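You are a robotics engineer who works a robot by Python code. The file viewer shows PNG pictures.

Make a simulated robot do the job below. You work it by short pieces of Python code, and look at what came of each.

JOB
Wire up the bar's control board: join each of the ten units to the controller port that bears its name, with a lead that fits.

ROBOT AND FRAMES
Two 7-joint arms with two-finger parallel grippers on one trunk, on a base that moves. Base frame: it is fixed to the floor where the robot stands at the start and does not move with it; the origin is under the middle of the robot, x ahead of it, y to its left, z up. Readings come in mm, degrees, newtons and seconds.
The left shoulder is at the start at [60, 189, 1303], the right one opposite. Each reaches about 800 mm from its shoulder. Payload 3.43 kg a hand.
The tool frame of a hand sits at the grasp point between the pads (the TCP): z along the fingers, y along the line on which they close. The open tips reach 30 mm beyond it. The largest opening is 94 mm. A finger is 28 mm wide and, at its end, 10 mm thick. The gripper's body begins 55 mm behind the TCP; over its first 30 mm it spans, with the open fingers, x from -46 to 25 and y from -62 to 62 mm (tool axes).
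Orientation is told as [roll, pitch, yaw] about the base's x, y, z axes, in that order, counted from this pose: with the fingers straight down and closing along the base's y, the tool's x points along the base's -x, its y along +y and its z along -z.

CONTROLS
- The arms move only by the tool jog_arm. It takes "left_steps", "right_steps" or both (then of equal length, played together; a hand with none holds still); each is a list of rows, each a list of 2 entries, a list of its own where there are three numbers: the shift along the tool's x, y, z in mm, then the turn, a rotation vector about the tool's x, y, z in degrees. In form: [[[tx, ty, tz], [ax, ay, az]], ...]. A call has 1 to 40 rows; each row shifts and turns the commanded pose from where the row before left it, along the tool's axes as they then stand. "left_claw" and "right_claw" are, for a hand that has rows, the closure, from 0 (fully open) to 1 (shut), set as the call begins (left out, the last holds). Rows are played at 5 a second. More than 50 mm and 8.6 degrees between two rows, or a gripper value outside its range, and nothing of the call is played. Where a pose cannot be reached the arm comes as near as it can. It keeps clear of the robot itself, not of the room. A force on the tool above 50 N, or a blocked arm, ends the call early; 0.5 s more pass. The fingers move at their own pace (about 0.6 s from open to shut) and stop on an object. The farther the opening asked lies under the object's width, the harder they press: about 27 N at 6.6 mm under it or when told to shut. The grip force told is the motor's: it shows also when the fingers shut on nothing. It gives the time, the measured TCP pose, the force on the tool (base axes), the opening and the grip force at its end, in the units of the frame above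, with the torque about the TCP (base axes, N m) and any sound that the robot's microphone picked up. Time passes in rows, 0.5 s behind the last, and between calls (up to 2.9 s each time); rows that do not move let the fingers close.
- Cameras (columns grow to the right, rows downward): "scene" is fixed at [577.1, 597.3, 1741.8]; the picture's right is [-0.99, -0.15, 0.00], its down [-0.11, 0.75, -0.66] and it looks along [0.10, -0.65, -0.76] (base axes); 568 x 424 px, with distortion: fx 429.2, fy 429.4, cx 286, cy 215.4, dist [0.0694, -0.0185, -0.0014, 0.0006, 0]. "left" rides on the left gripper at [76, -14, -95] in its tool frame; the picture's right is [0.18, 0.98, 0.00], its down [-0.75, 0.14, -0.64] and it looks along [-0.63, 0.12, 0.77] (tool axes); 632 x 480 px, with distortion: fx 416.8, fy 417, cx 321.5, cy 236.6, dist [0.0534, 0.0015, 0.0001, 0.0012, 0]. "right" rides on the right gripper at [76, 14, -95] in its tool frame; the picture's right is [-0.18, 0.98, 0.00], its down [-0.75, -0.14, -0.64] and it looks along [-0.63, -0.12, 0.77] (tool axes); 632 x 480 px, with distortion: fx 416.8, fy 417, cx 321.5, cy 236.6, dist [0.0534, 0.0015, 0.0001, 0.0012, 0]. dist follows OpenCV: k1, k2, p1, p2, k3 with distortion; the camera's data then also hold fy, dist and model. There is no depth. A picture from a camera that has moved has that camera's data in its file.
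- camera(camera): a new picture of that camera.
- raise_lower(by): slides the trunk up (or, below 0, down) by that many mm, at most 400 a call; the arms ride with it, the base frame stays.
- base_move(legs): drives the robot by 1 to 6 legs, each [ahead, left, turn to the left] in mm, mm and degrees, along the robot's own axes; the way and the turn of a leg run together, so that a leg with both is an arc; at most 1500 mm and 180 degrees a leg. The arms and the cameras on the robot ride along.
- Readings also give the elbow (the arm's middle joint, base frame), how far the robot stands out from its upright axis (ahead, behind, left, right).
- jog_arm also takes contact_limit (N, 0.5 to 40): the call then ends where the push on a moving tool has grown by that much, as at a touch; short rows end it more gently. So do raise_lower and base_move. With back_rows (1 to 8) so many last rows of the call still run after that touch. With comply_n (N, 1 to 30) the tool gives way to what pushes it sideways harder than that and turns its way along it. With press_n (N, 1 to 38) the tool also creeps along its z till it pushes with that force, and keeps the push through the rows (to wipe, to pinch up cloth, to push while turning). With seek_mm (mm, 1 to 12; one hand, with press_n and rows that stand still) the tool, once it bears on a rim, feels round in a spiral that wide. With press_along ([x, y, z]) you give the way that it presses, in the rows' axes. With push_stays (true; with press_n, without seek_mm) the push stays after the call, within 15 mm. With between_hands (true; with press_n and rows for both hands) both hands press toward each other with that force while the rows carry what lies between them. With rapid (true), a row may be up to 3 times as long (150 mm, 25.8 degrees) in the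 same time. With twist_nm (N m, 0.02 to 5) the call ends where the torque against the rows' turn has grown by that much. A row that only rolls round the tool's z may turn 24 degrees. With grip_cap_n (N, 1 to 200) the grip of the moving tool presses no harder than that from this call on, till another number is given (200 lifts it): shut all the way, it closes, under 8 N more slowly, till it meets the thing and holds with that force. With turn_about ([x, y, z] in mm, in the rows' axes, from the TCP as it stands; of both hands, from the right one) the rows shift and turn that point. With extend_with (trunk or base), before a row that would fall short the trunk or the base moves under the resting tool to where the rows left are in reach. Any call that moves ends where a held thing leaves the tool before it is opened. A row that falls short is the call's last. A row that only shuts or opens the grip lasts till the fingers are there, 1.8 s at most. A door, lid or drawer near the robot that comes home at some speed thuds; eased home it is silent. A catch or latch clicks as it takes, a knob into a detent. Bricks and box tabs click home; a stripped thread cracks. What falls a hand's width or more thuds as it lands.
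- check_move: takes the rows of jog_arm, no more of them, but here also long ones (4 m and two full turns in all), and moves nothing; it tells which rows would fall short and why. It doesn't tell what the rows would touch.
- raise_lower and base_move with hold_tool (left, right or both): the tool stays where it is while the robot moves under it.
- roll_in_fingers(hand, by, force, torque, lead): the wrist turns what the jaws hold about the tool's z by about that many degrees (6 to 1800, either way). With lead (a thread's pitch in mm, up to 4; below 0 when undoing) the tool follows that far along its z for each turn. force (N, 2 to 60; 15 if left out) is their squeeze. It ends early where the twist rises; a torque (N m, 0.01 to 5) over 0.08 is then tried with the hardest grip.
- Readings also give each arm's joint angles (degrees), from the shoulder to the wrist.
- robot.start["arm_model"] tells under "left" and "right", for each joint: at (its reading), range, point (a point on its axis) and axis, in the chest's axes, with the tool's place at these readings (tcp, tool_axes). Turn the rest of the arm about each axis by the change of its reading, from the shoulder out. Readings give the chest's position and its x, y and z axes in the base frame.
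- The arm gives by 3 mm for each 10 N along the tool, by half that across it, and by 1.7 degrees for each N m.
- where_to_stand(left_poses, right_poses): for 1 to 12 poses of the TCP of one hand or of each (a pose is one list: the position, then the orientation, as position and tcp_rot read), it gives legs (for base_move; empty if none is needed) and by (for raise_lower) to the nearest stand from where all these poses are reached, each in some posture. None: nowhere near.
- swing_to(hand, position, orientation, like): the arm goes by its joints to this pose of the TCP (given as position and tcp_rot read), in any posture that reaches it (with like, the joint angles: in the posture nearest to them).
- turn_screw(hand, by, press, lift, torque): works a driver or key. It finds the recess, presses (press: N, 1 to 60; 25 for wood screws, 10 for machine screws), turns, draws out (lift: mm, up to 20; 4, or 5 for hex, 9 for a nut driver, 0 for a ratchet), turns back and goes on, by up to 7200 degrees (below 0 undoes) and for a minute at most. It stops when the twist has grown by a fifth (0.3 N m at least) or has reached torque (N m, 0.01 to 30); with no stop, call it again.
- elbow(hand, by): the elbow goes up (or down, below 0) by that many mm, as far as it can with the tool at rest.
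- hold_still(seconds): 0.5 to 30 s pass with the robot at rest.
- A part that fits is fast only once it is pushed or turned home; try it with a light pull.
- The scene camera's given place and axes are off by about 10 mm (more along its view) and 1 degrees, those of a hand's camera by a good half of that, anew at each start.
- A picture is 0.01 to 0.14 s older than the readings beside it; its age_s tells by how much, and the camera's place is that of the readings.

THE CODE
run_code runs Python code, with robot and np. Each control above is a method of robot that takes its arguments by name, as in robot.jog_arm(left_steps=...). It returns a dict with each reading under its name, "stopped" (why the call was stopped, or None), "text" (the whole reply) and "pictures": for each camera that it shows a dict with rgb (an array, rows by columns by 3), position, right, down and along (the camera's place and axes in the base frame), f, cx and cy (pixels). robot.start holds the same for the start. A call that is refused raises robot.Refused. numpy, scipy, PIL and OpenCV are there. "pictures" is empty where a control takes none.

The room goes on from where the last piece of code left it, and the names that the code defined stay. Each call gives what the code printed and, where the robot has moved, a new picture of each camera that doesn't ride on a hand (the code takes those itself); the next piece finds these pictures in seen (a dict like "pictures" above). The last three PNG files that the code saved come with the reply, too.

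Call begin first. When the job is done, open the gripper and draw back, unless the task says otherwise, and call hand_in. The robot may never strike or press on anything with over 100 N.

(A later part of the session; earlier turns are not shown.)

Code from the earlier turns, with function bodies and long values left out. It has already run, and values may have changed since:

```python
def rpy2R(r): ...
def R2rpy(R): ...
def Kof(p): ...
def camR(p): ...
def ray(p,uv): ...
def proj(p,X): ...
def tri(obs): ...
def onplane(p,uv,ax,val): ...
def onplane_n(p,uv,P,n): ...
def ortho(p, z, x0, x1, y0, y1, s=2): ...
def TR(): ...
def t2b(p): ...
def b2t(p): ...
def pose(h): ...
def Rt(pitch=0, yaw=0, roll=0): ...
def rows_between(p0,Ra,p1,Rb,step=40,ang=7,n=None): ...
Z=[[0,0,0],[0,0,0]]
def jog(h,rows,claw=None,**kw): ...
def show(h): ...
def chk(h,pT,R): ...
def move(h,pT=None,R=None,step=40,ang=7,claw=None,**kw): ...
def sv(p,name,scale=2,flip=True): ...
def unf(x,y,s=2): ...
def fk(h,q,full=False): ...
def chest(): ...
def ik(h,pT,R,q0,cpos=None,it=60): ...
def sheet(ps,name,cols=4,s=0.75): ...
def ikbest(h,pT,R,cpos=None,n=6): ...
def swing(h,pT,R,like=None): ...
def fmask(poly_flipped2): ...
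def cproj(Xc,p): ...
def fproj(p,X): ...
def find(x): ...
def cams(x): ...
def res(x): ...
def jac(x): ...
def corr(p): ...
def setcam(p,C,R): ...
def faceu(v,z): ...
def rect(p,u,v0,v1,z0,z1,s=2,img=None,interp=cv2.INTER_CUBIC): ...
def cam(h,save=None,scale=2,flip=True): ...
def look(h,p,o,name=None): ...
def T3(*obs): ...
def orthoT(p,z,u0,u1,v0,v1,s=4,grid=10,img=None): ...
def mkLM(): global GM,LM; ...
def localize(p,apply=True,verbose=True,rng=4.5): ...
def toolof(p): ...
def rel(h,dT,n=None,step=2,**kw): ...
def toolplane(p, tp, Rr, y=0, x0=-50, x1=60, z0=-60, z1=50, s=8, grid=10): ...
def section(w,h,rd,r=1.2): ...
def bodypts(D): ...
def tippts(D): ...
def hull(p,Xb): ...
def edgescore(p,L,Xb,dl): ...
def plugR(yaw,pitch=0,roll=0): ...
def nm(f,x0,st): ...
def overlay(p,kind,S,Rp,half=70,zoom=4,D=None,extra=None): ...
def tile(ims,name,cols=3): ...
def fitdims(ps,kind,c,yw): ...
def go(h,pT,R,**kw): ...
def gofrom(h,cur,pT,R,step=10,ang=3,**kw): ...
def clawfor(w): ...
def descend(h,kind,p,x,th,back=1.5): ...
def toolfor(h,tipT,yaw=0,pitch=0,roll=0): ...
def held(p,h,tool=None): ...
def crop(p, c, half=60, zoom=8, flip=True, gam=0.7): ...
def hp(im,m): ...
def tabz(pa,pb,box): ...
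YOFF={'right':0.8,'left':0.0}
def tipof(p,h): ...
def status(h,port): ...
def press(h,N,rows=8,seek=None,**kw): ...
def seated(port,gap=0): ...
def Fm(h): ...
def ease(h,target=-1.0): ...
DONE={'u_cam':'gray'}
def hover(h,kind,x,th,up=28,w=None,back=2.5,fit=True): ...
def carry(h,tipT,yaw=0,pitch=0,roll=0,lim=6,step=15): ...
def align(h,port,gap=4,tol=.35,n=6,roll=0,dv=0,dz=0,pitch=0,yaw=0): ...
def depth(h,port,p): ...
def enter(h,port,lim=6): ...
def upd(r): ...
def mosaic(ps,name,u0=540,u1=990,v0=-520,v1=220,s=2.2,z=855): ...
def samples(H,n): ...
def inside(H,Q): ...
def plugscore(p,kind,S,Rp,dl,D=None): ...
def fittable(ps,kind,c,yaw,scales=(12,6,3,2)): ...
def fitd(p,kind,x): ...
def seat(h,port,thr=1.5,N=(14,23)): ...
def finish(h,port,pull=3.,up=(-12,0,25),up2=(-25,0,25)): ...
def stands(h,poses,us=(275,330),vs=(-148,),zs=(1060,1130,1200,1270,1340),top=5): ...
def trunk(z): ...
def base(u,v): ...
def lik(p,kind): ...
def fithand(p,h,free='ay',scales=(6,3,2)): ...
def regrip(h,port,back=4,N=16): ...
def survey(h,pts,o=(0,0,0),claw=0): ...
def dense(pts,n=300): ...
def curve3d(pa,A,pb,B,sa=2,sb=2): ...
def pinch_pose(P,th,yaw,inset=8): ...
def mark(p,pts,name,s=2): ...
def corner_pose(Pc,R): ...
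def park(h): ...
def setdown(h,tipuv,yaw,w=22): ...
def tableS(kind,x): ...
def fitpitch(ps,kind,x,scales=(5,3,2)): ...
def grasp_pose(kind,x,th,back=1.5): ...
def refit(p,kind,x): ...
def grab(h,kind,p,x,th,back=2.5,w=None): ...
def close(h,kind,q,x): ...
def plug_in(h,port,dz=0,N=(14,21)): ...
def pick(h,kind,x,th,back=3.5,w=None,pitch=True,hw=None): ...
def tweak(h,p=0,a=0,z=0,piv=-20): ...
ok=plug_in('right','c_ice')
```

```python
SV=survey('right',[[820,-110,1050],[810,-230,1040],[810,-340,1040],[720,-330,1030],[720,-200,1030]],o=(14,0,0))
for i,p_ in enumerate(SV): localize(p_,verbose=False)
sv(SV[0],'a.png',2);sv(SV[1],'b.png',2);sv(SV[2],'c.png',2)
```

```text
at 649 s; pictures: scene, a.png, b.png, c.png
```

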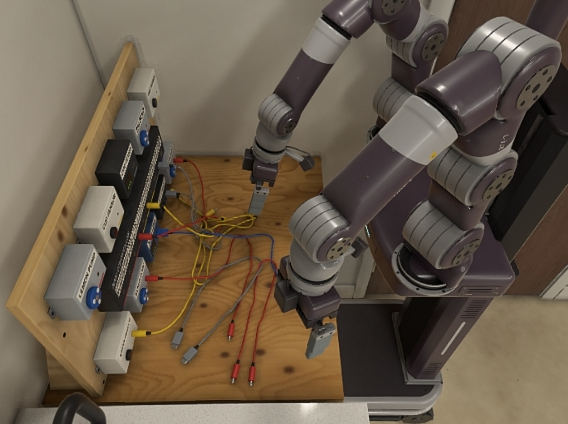

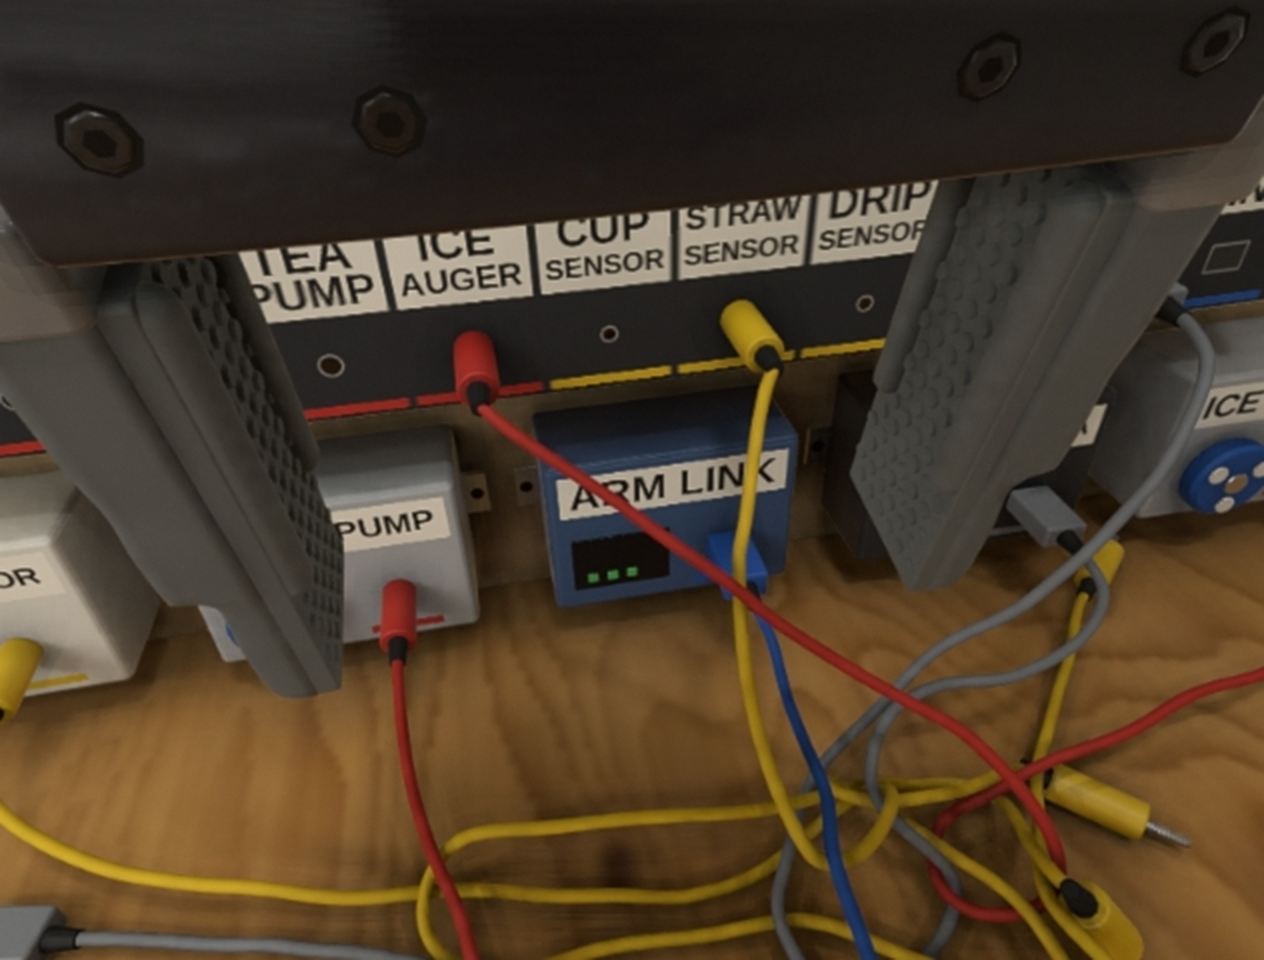

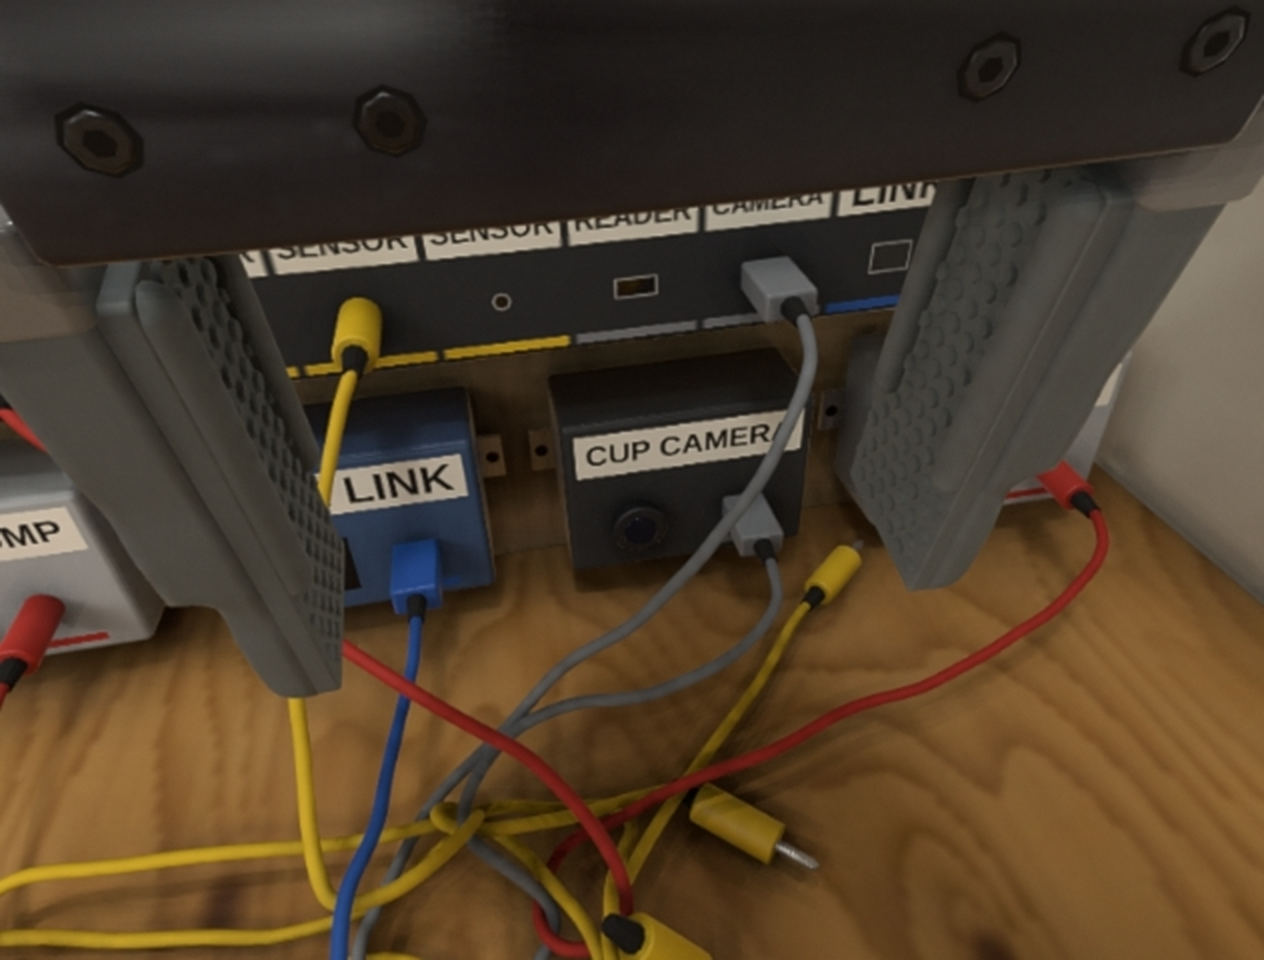

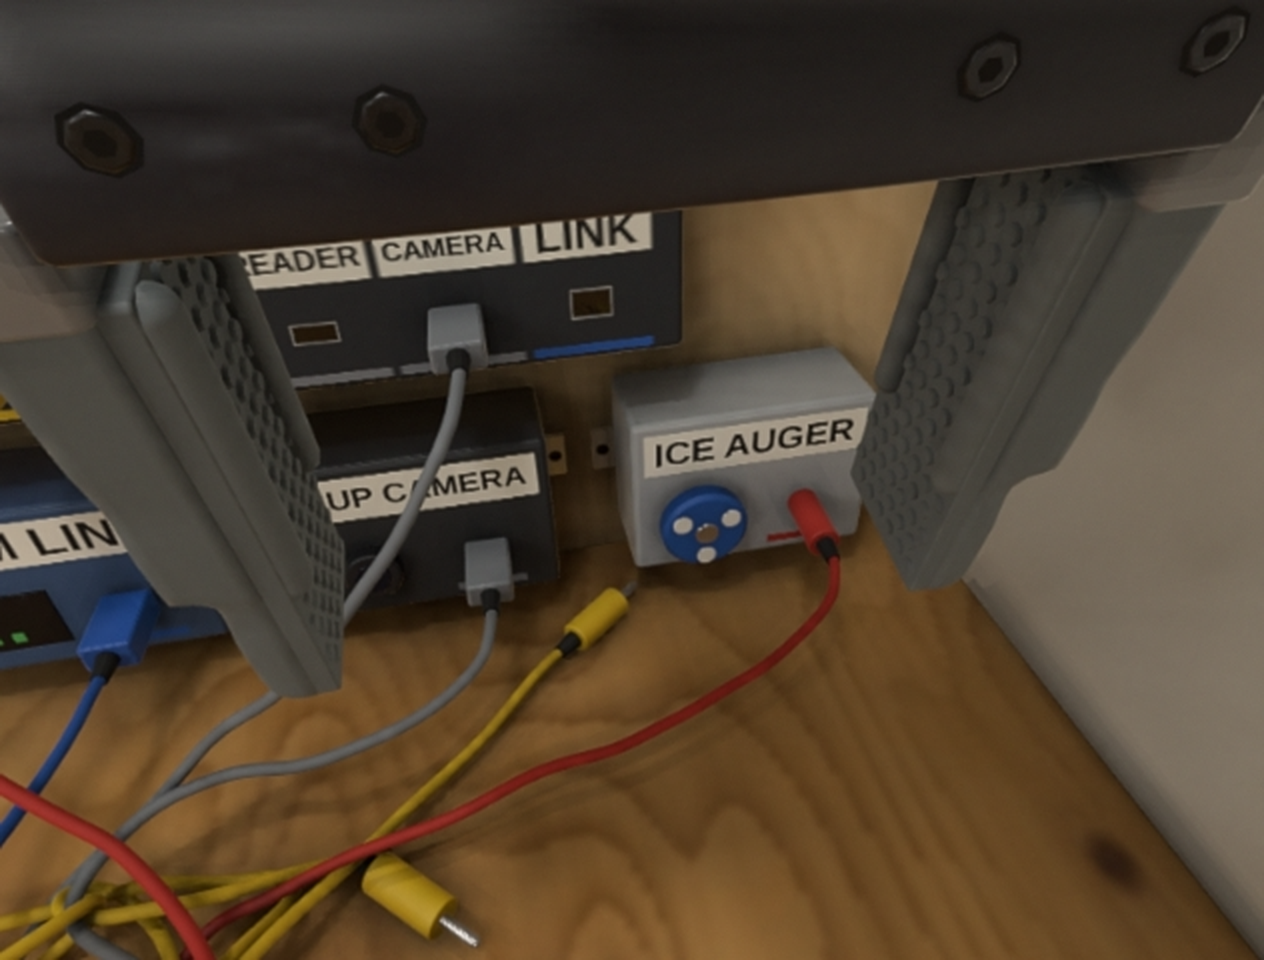

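```python
sv(SV[3],'a.png',2);sv(SV[4],'b.png',2)
SV+=survey('right',[[770,-240,985]],o=(5,0,0));sv(SV[5],'c.png',2)
```

```text
at 650 s; pictures: scene, a.png, b.png, c.png
```

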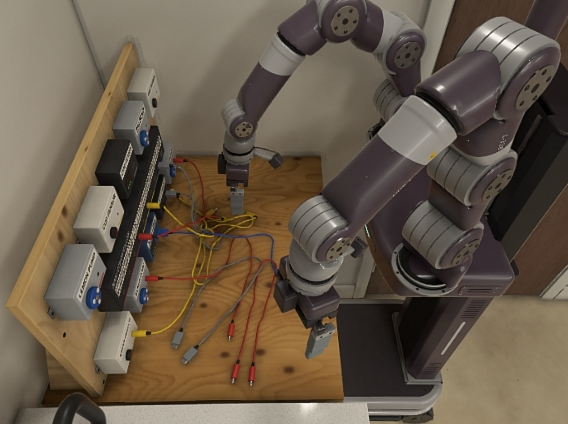

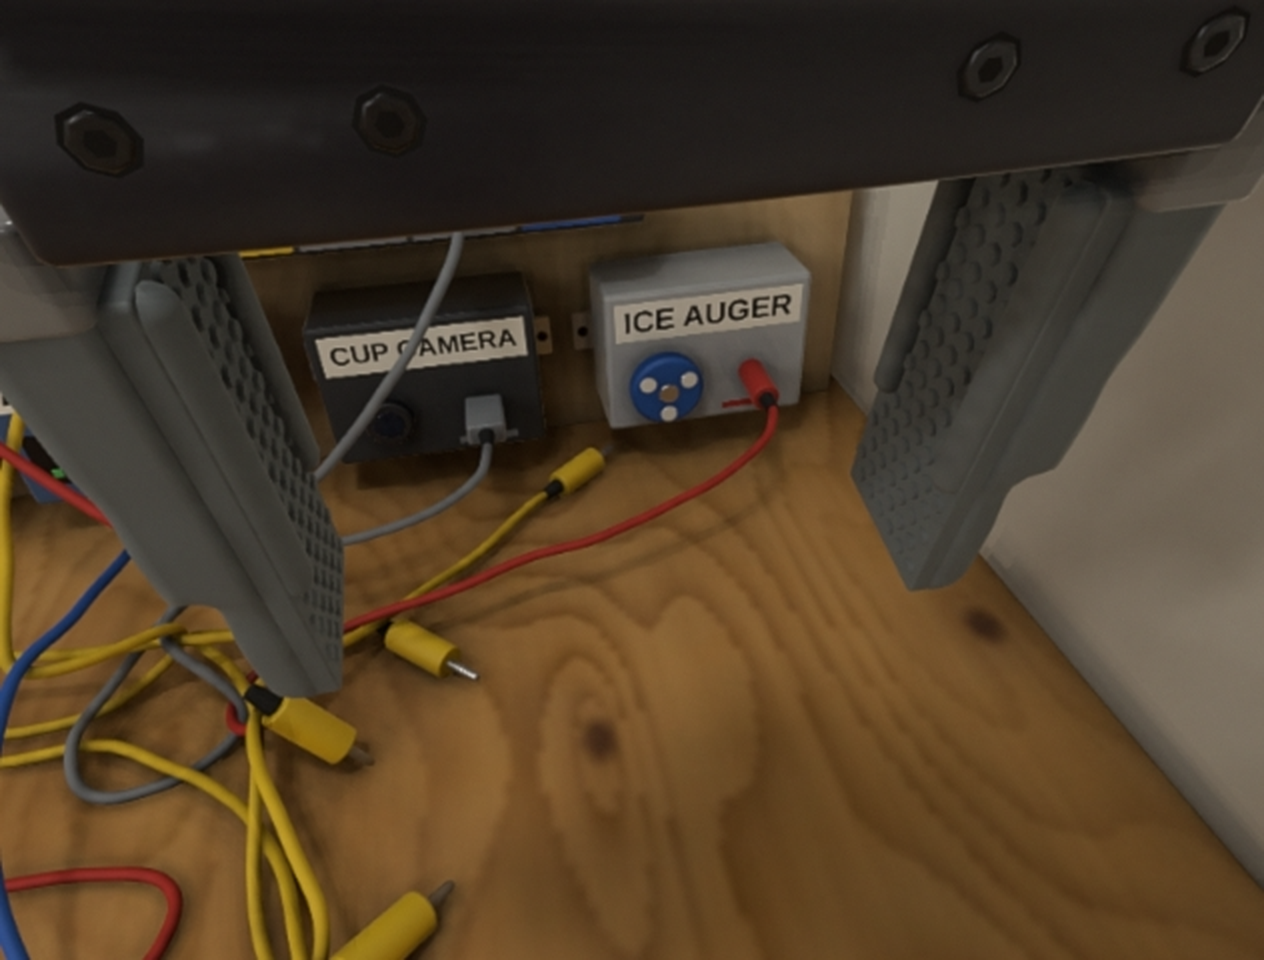

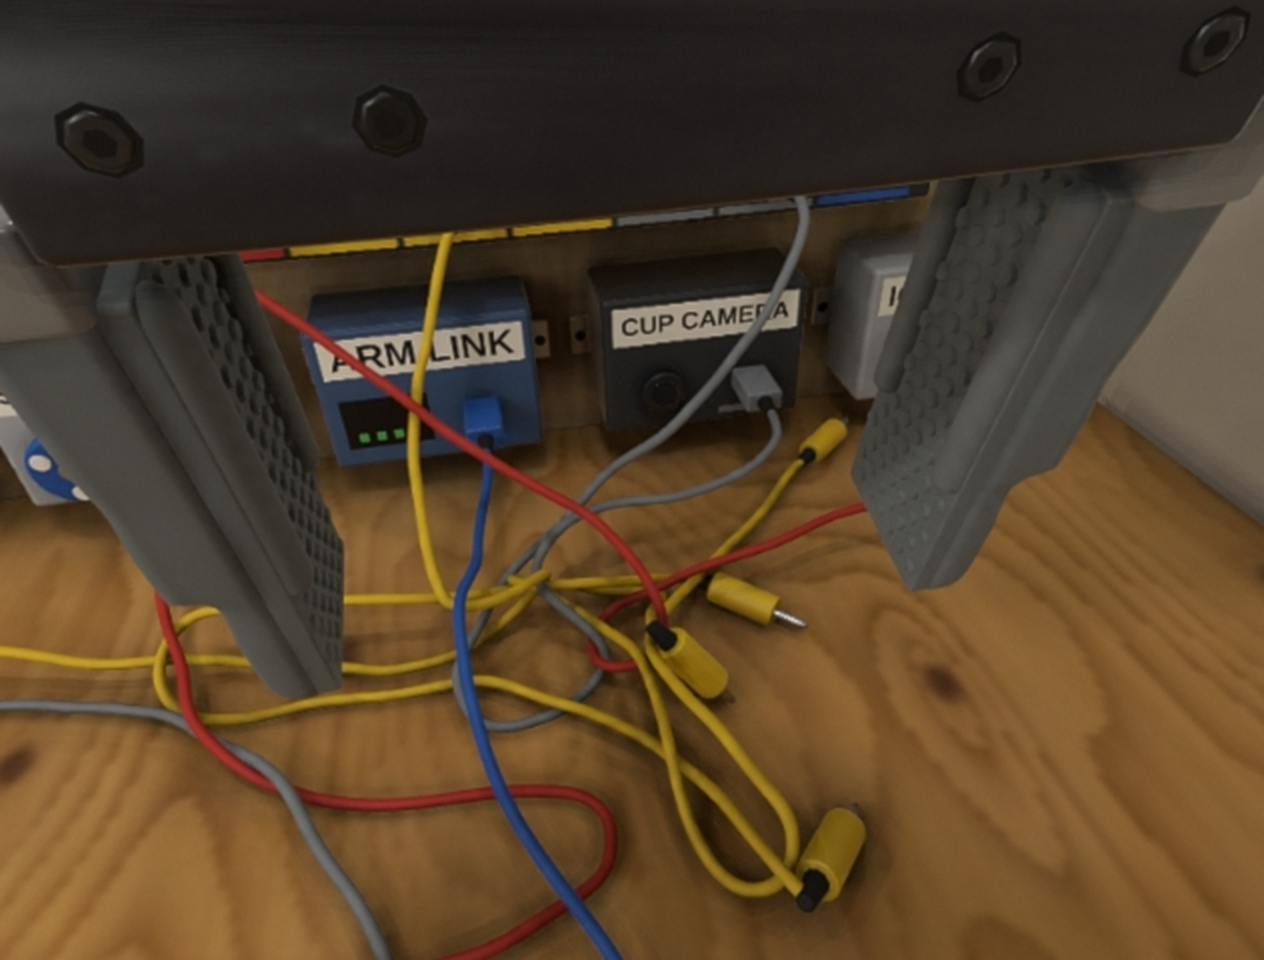

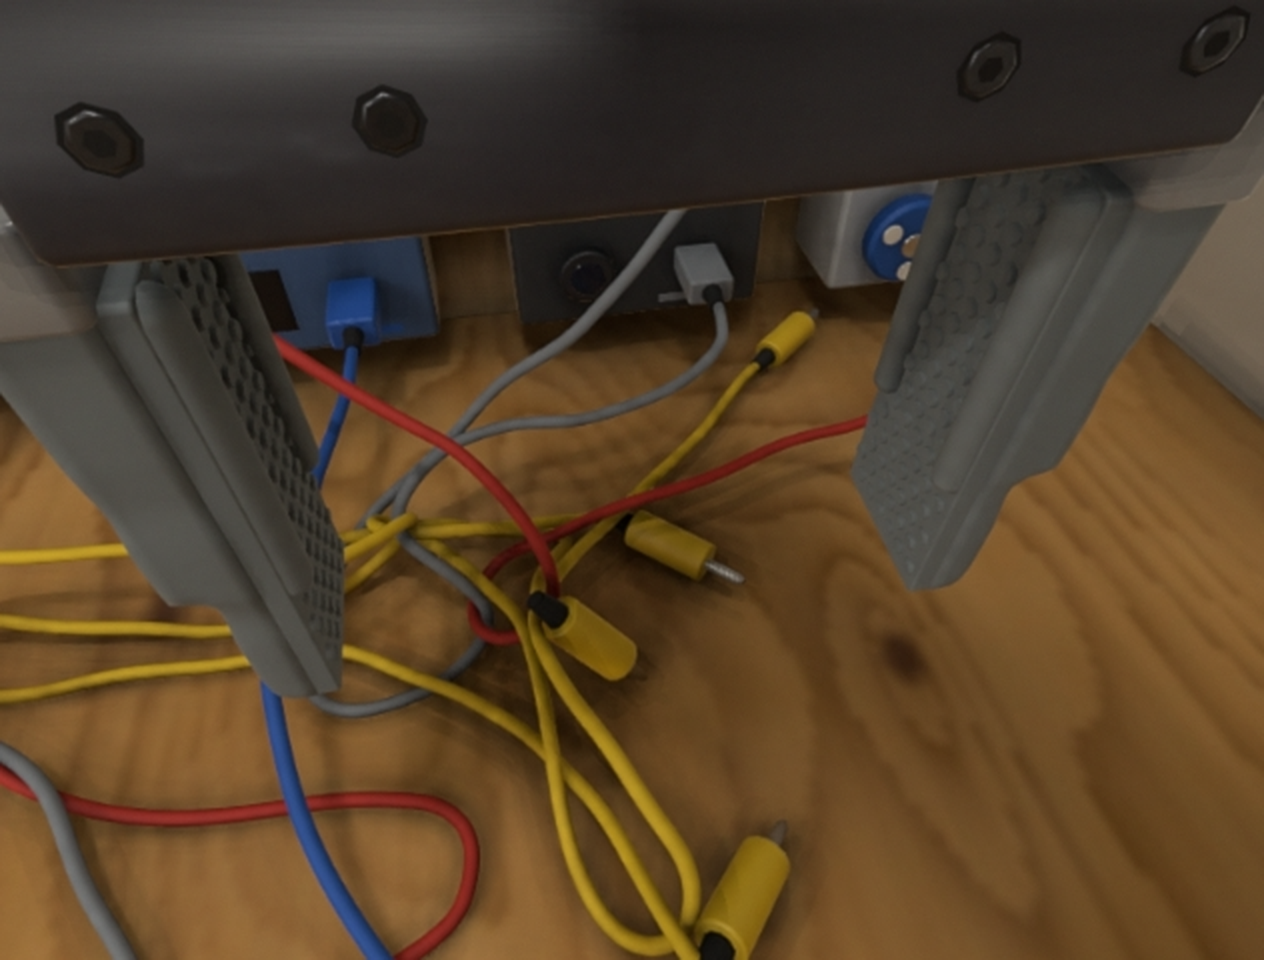

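```python
crop(SV[5],(270,290),half=100,zoom=6).save('a.png')
crop(SV[4],(300,310),half=80,zoom=7).save('b.png')
tile([crop(SV[0],(490,410),half=70,zoom=5),crop(SV[1],(300,410),half=70,zoom=5),crop(SV[2],(130,410),half=70,zoom=5),crop(SV[3],(140,330),half=70,zoom=5)],'c.png',cols=2)
```

```text
at 650 s; pictures: a.png, b.png, c.png
```

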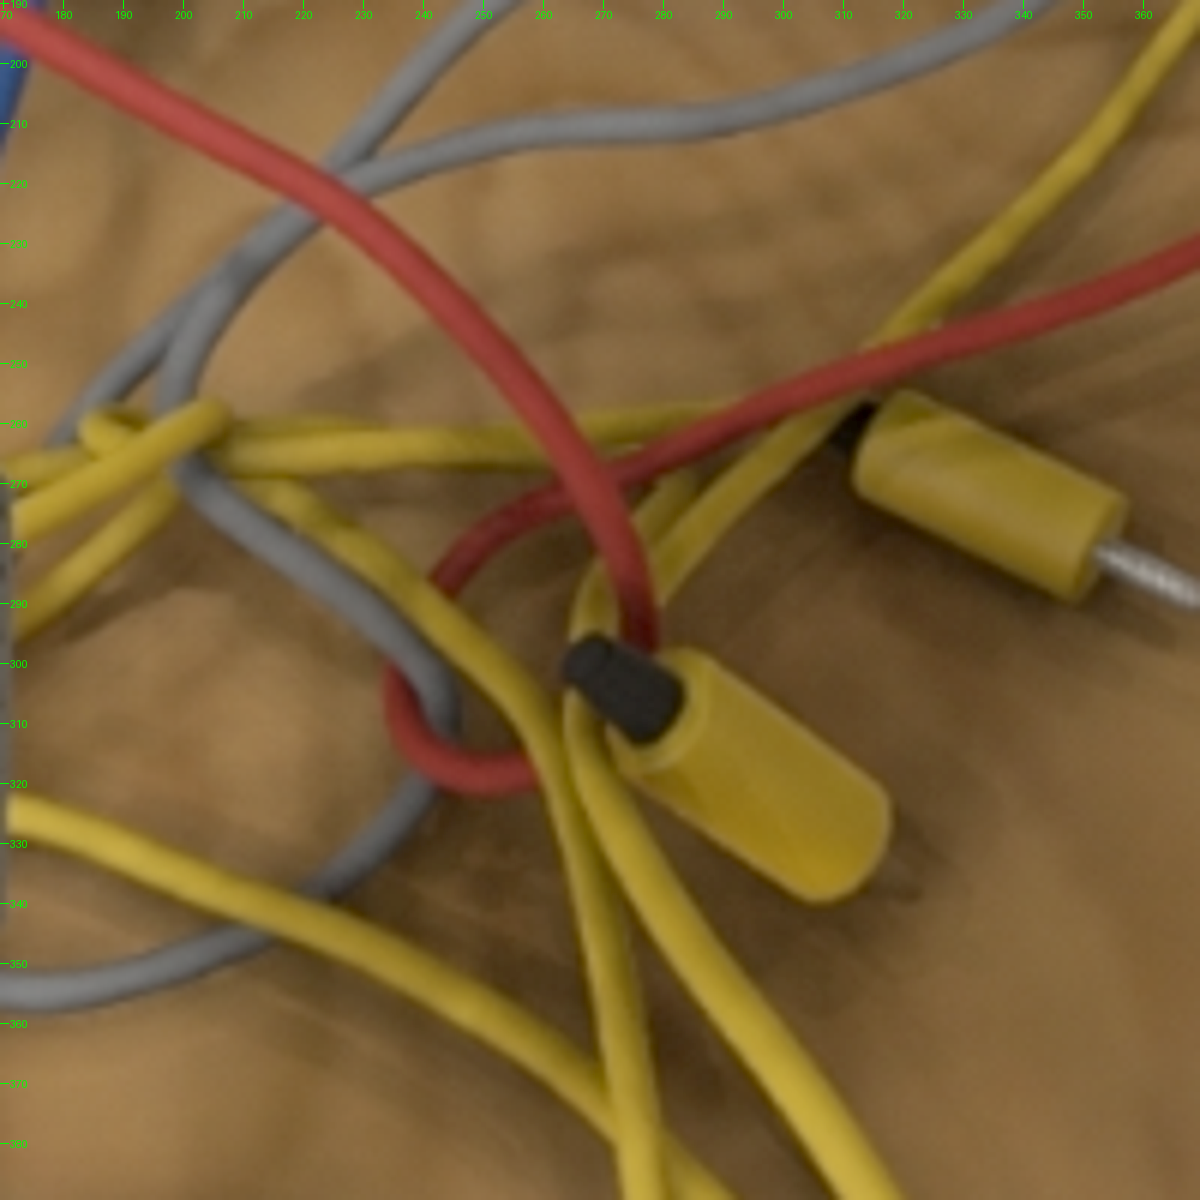

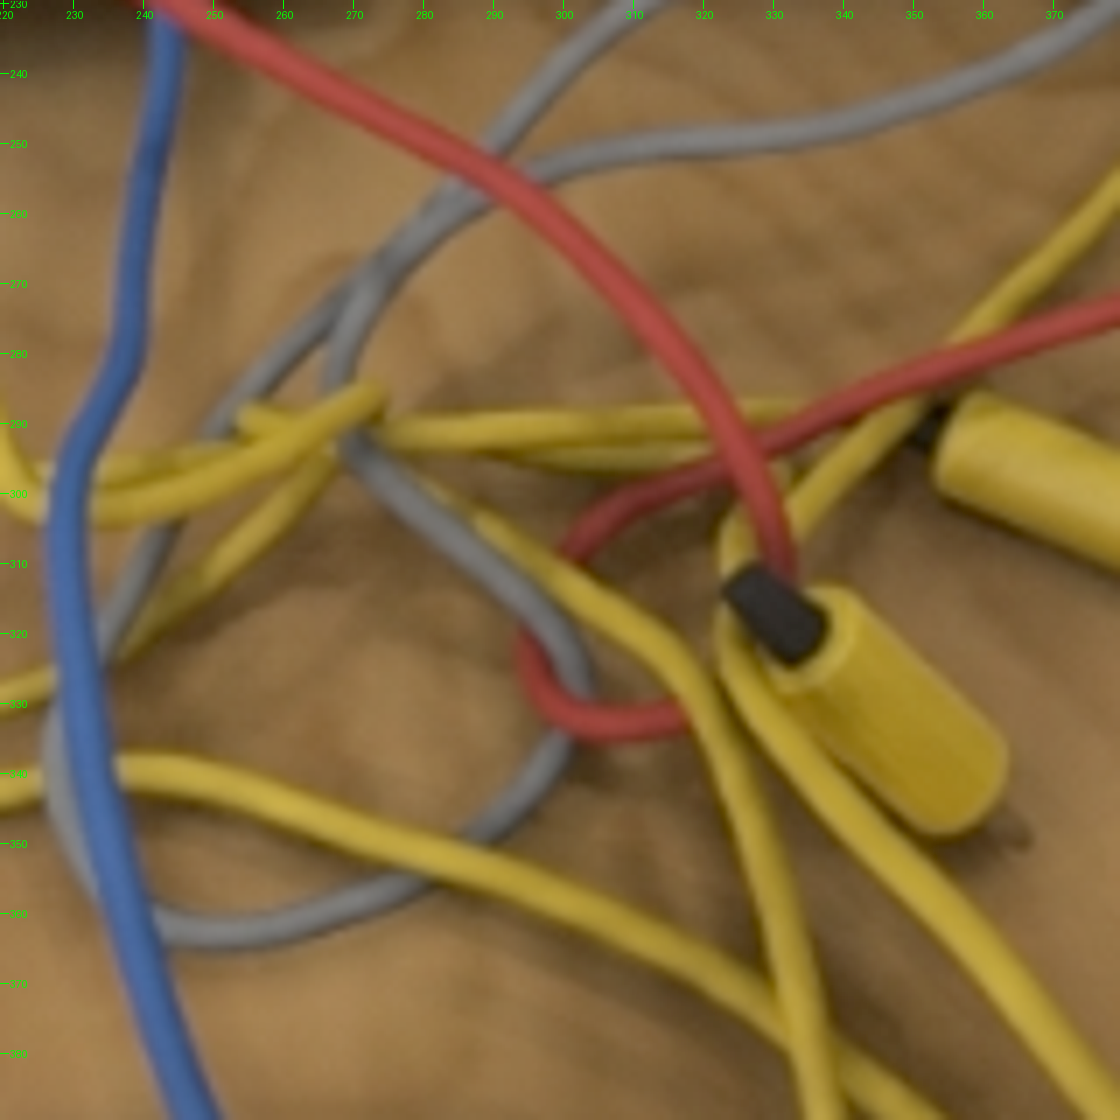

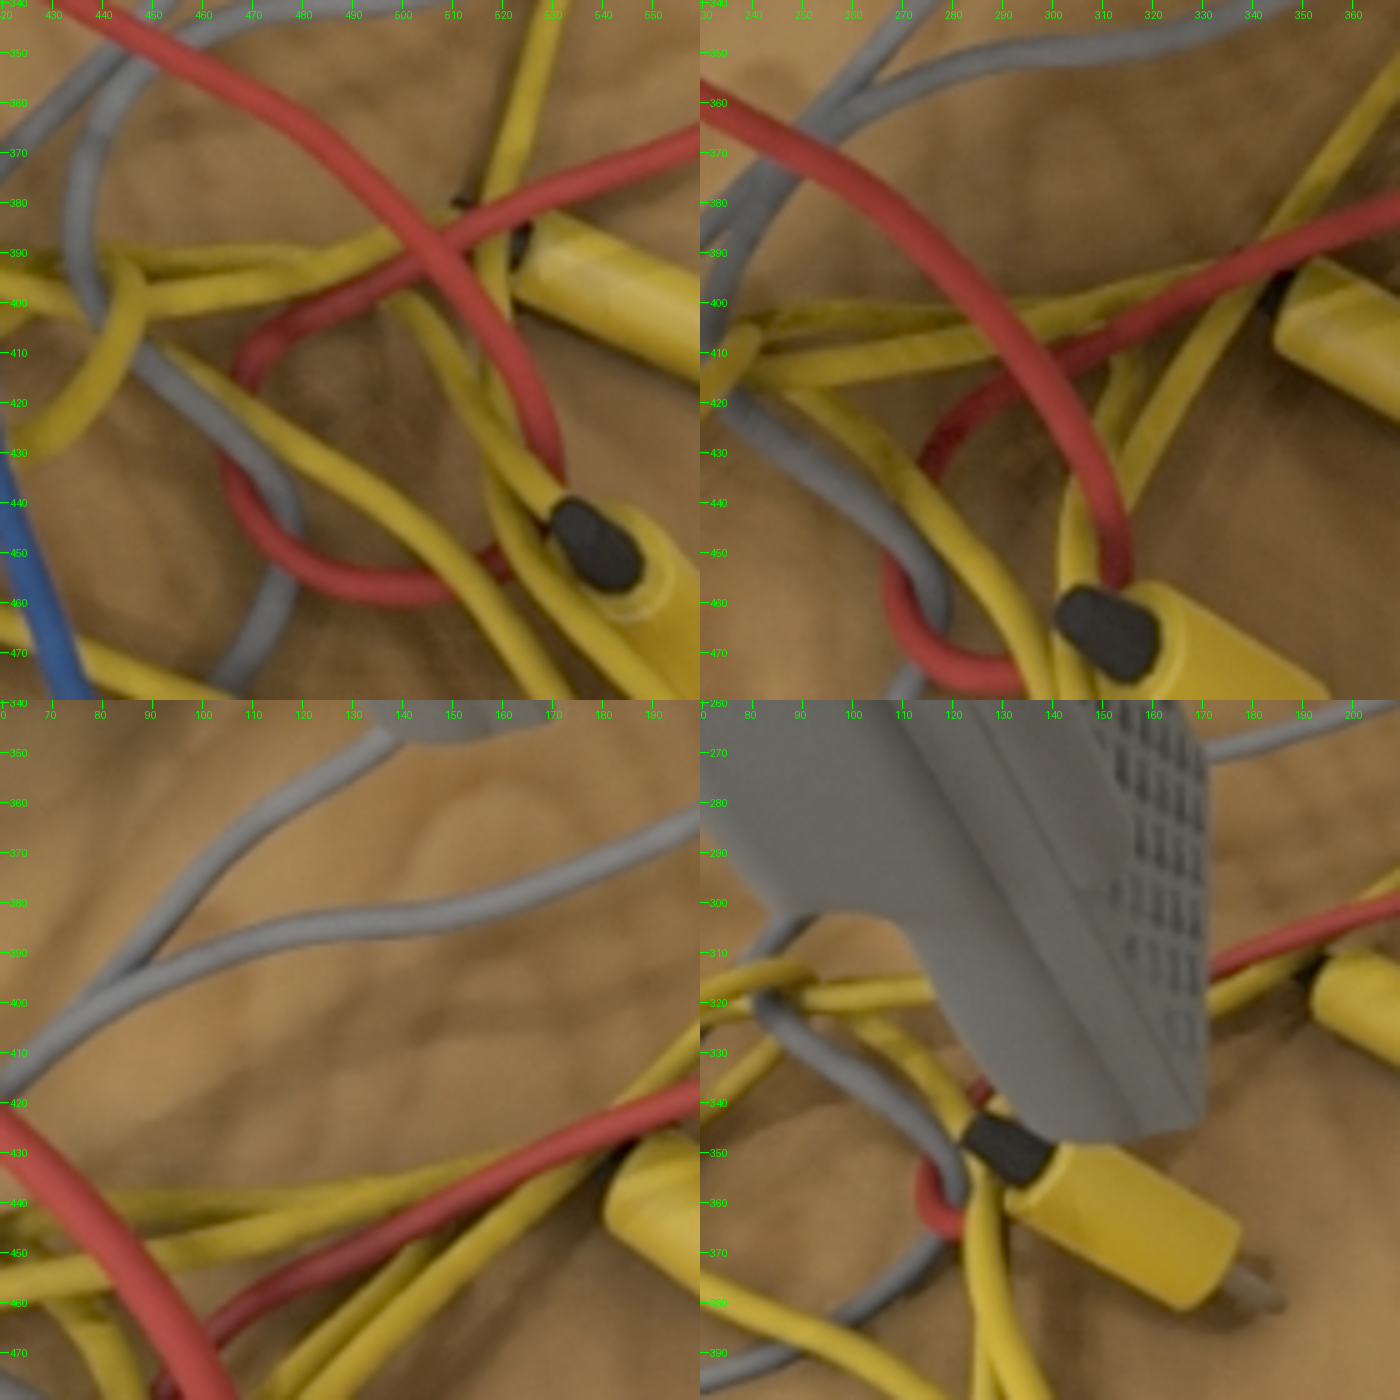

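```python
A,B,C,D_=SV[4],SV[5],SV[3],SV[1]
print('YL tip',T3((A,(805,623)),(B,(744,578)),(C,(477,676)),(D_,(817,864))))
print('YL shoulder',T3((A,(775,613)),(B,(707,562)),(C,(450,664)),(D_,(778,845))))
print('Y3a boot',T3((A,(652,627)),(B,(534,597)),(C,(250,692))))
print('Y3a tip',T3((A,(733,701)),(B,(645,677)),(C,(372,761))))
print('Y3b tip',T3((A,(856,803)),(B,(783,823)),(C,(451,884))))
print('YR tip',T3((A,(849,417)),(B,(817,312)),(C,(612,449)),(D_,(863,543))))
print('YR boot',T3((A,(803,460)),(B,(758,364)),(C,(548,493)),(D_,(809,603))))
print('hook straw',T3((A,(546,574)),(B,(410,520)),(C,(178,630)),(D_,(478,818))))
print('red u-leg');curve3d(B,[(490,575),(530,542),(580,518),(640,497),(700,480),(780,440),(850,425)],A,[(598,625),(620,602),(660,585),(720,560),(800,530),(860,508)])
print('YR leg');curve3d(B,[(750,375),(700,432),(650,482),(600,528),(565,570),(537,625),(560,680),(610,745),(660,820),(690,880)],C,[(545,497),(500,533),(450,573),(400,605),(345,640),(290,675),(255,715),(260,770),(290,840),(318,910),(318,955)])
print('ret leg');curve3d(B,[(440,550),(490,590),(525,630),(545,700),(555,790),(575,880),(610,930)],C,[(205,650),(240,680),(252,740),(255,800),(252,880),(258,950)])
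print('Y3b leg');curve3d(B,[(360,655),(450,695),(530,745),(590,800),(640,880),(680,945)],C,[(0,760),(100,745),(180,772),(240,810),(275,860),(295,950)])
```

```text
YL tip (array([ 838.76, -290.39,  856.27]), np.float64(1.4))
YL shoulder (array([ 847.03, -280.59,  856.32]), np.float64(0.9))
Y3a boot (array([ 816.47, -223.03,  892.16]), np.float64(0.6))
Y3a tip (array([ 811.77, -252.26,  851.95]), np.float64(1.2))
Y3b tip (array([ 762.16, -278.31,  853.23]), np.float64(1.4))
YR tip (array([ 976.55, -366.82,  856.95]), np.float64(1.0))
YR boot (array([ 946.52, -329.78,  856.15]), np.float64(0.8))
hook straw (array([ 857.16, -190.64,  886.48]), np.float64(0.8))
red u-leg
(490, 575) [([795.0, -215.0, 930.0], np.float64(-0.0))]
(530, 542) [([844.0, -225.0, 882.0], np.float64(-0.1))]
(580, 518) [([871.0, -243.0, 860.0], np.float64(-0.0))]
(640, 497) [([859.0, -261.0, 879.0], np.float64(-0.2))]
(700, 480) [([841.0, -275.0, 902.0], np.float64(-0.0))]
(780, 440) [([902.0, -325.0, 853.0], np.float64(-0.2))]
(850, 425) [([890.0, -340.0, 868.0], np.float64(-11.1))]
YR leg
(750, 375) [([937.0, -323.0, 859.0], np.float64(0.4))]
(700, 432) [([904.0, -294.0, 861.0], np.float64(0.1))]
(650, 482) [([878.0, -269.0, 866.0], np.float64(0.4))]
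(600, 528) [([855.0, -247.0, 872.0], np.float64(0.2))]
(565, 570) [([831.0, -233.0, 884.0], np.float64(0.0))]
(537, 625) [([812.0, -223.0, 885.0], np.float64(0.3))]
(560, 680) [([794.0, -227.0, 886.0], np.float64(0.2))]
(610, 745) [([773.0, -236.0, 888.0], np.float64(0.4))]
(660, 820) [([757.0, -244.0, 881.0], np.float64(0.3))]
(690, 880) [([745.0, -248.0, 877.0], np.float64(0.2))]
ret leg
(440, 550) [([867.0, -195.0, 859.0], np.float64(0.1))]
(490, 590) [([839.0, -211.0, 869.0], np.float64(0.3))]
(525, 630) [([815.0, -220.0, 880.0], np.float64(0.1))]
(545, 700) [([797.0, -222.0, 874.0], np.float64(0.0))]
(555, 790) [([778.0, -222.0, 862.0], np.float64(0.1))]
(575, 880) [([758.0, -223.0, 853.0], np.float64(0.2))]
(610, 930) [([742.0, -231.0, 873.0], np.float64(5.3))]
Y3b leg
(360, 655) [([805.0, -179.0, 895.0], np.float64(-0.0)), ([837.0, -169.0, 851.0], np.float64(0.0))]
(450, 695) [([753.0, -208.0, 954.0], np.float64(-0.1)), ([823.0, -194.0, 841.0], np.float64(0.1))]
(530, 745) [([796.0, -216.0, 852.0], np.float64(0.1))]
(590, 800) [([773.0, -230.0, 863.0], np.float64(0.1))]
(640, 880) [([750.0, -238.0, 866.0], np.float64(0.2))]
(680, 945) [([733.0, -244.0, 885.0], np.float64(5.8))]
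at 650 s; pictures: none, as the robot has not moved
```

```python
print(b2t(chest()[0]))
for h in('right','left'):
    for yaw in(-99,-75,-60,81):
        for th in(-15,0,15):
            m=ikbest(h,[813,-247,892],Rt(th,yaw));print(h,yaw,th,None if m is None else (m[0].round(),round(m[1])))
```

```text
[ 326.66 -164.02 1148.9 ]
right -99 -15 (array([-8., 37., 30., 82., 30., 30., 80.]), 25)
right -99 0 (array([-14.,  39.,  29.,  78.,   0.,  34., 113.]), 21)
right -99 15 (array([-20.,  42.,  30.,  69., -18.,  47., 132.]), 8)
right -75 -15 (array([-7., 42., 26., 78., 24., 39., 62.]), 16)
right -75 0 (array([-14.,  39.,  28.,  79.,   0.,  34.,  89.]), 21)
right -75 15 (array([-21.,  38.,  33.,  74., -24.,  39., 115.]), 16)
right -60 -15 (array([-8., 45., 24., 76., 20., 44., 52.]), 11)
right -60 0 (array([-14.,  40.,  27.,  79.,   0.,  34.,  74.]), 21)
right -60 15 (array([-21.,  36.,  35.,  77., -28.,  33., 104.]), 22)
right 81 -15 (array([-20.,  46.,  23.,  75., -18.,  46., -47.]), 9)
right 81 0 (array([-14.,  40.,  27.,  79.,   0.,  34., -67.]), 21)
right 81 15 (array([ -8.,  35.,  35.,  78.,  29.,  31., -99.]), 24)
left -99 -15 None
left -99 0 (array([-32.,  53.,  18.,  63.,  -0.,  45., -66.]), 10)
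left -99 15 (array([-27.,  48.,  25.,  64.,  23.,  40., -89.]), 15)
left -75 -15 None
left -75 0 (array([-32.,  53.,  18.,  63.,  -0.,  45., -42.]), 10)
left -75 15 (array([-28.,  44.,  27.,  70.,  22.,  30., -65.]), 25)
left -60 -15 None
left -60 0 (array([-32.,  53.,  18.,  63.,  -0.,  45., -27.]), 10)
left -60 15 (array([-29.,  40.,  35.,  67.,  17.,  26., -45.]), 26)
left 81 -15 (array([-27.,  50.,  22.,  67.,  23.,  39.,  90.]), 16)
left 81 0 (array([-32.,  52.,  21.,  61.,  -0.,  46., 114.]), 9)
left 81 15 None
at 650 s; pictures: none, as the robot has not moved
```

```python
x,s=fitpitch([SV[3],SV[4],SV[5]],'yel',[814.3,-235.8,-99,54]);print(x,s)
tile([overlay(p_,'yel',*tableS('yel',x),half=50,zoom=4) for p_ in SV[3:6]],'fit.png')
go('right',[800,-270,985],Rt(-15,-99),claw=clawfor(26))
go('right',[811,-257,930],Rt(-18,-99),step=15,contact_limit=3);jog('right',[Z]);p=cam('right');sv(p,'h.png',2);show('right')
```

```text
[ 813.73 -236.97 -101.97   53.85] 0.32
right T [ 811.56 -255.91  931.7 ] rpyT [  0.4  18.1 -98.9] F [ 0.71 -0.01 -0.1 ] w 26.1 g 0.0 j [-5.0, 31.6, 28.7, 86.4, 33.5, 32.9, 75.4] t 656.2
at 656 s; pictures: scene, fit.png, h.png
```

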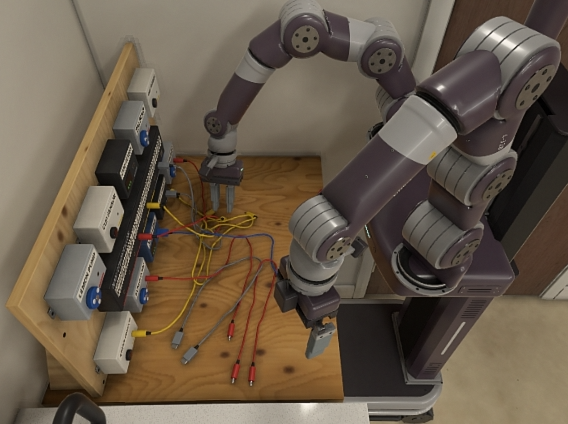

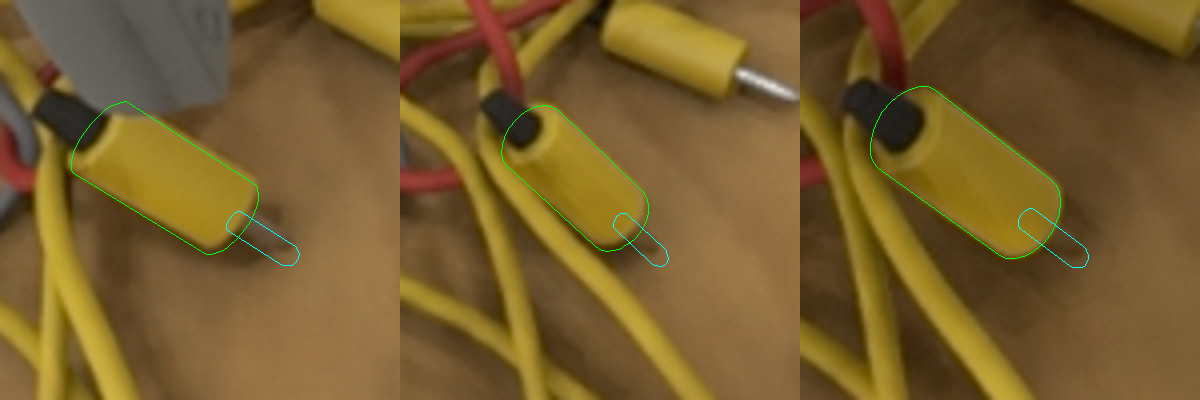

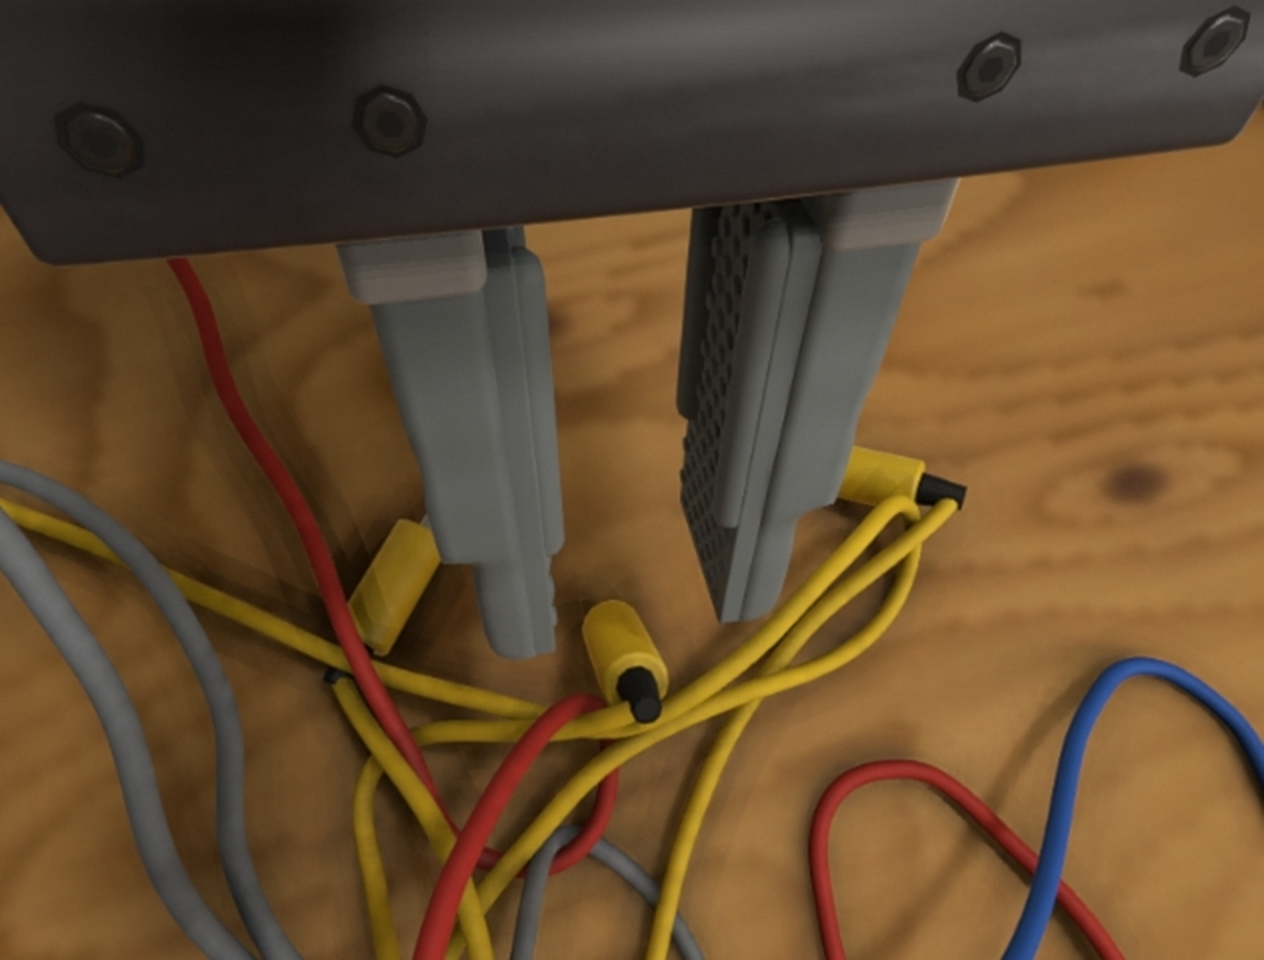

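```python
x1,s=fitpitch([p,SV[4],SV[5]],'yel',x,scales=(3,2));print(x1,s)
x2,s=fitpitch([p],'yel',x1,scales=(3,2));print(x2,s)
im0=overlay(p,'yel',*tableS('yel',x1),half=55,zoom=5)
S,Rp=tableS('yel',x1);ST_=b2t(S);R=Rt(-18,x1[2])
Pc=b2t(S+Rp@[-10,0,-7]);g=corner_pose(Pc,R)+b2t(R@[0,-YOFF['right'],0]);print('S',ST_,'corner',Pc,'g',g)
pre=g-b2t(R@[0,0,22])
jog('right',rows_between(*toolof(p),t2b(pre),R,6,3)+[Z],claw=clawfor(22),contact_limit=2.5);q=cam('right');sv(q,'h.png',1.5)
x2,s=fitpitch([q],'yel',x1,scales=(3,2));print(x2,s,'tool',b2t(toolof(q)[0]),'pre',pre)
tile([im0,overlay(q,'yel',*tableS('yel',x1),half=55,zoom=5)],'fit.png')
```

```text
[ 814.76 -238.02  -97.85   51.96] 0.33
[ 815.03 -238.62  -96.88   51.92] 0.41
S [ 813.57 -246.66  861.12] corner [ 815.16 -235.1   864.68] g [ 811.29 -257.36  888.89]
[ 815.69 -240.55  -96.15   52.11] 0.46 tool [ 809.74 -265.99  910.82] pre [ 810.36 -264.09  909.81]
at 658 s; pictures: scene, h.png, fit.png
```

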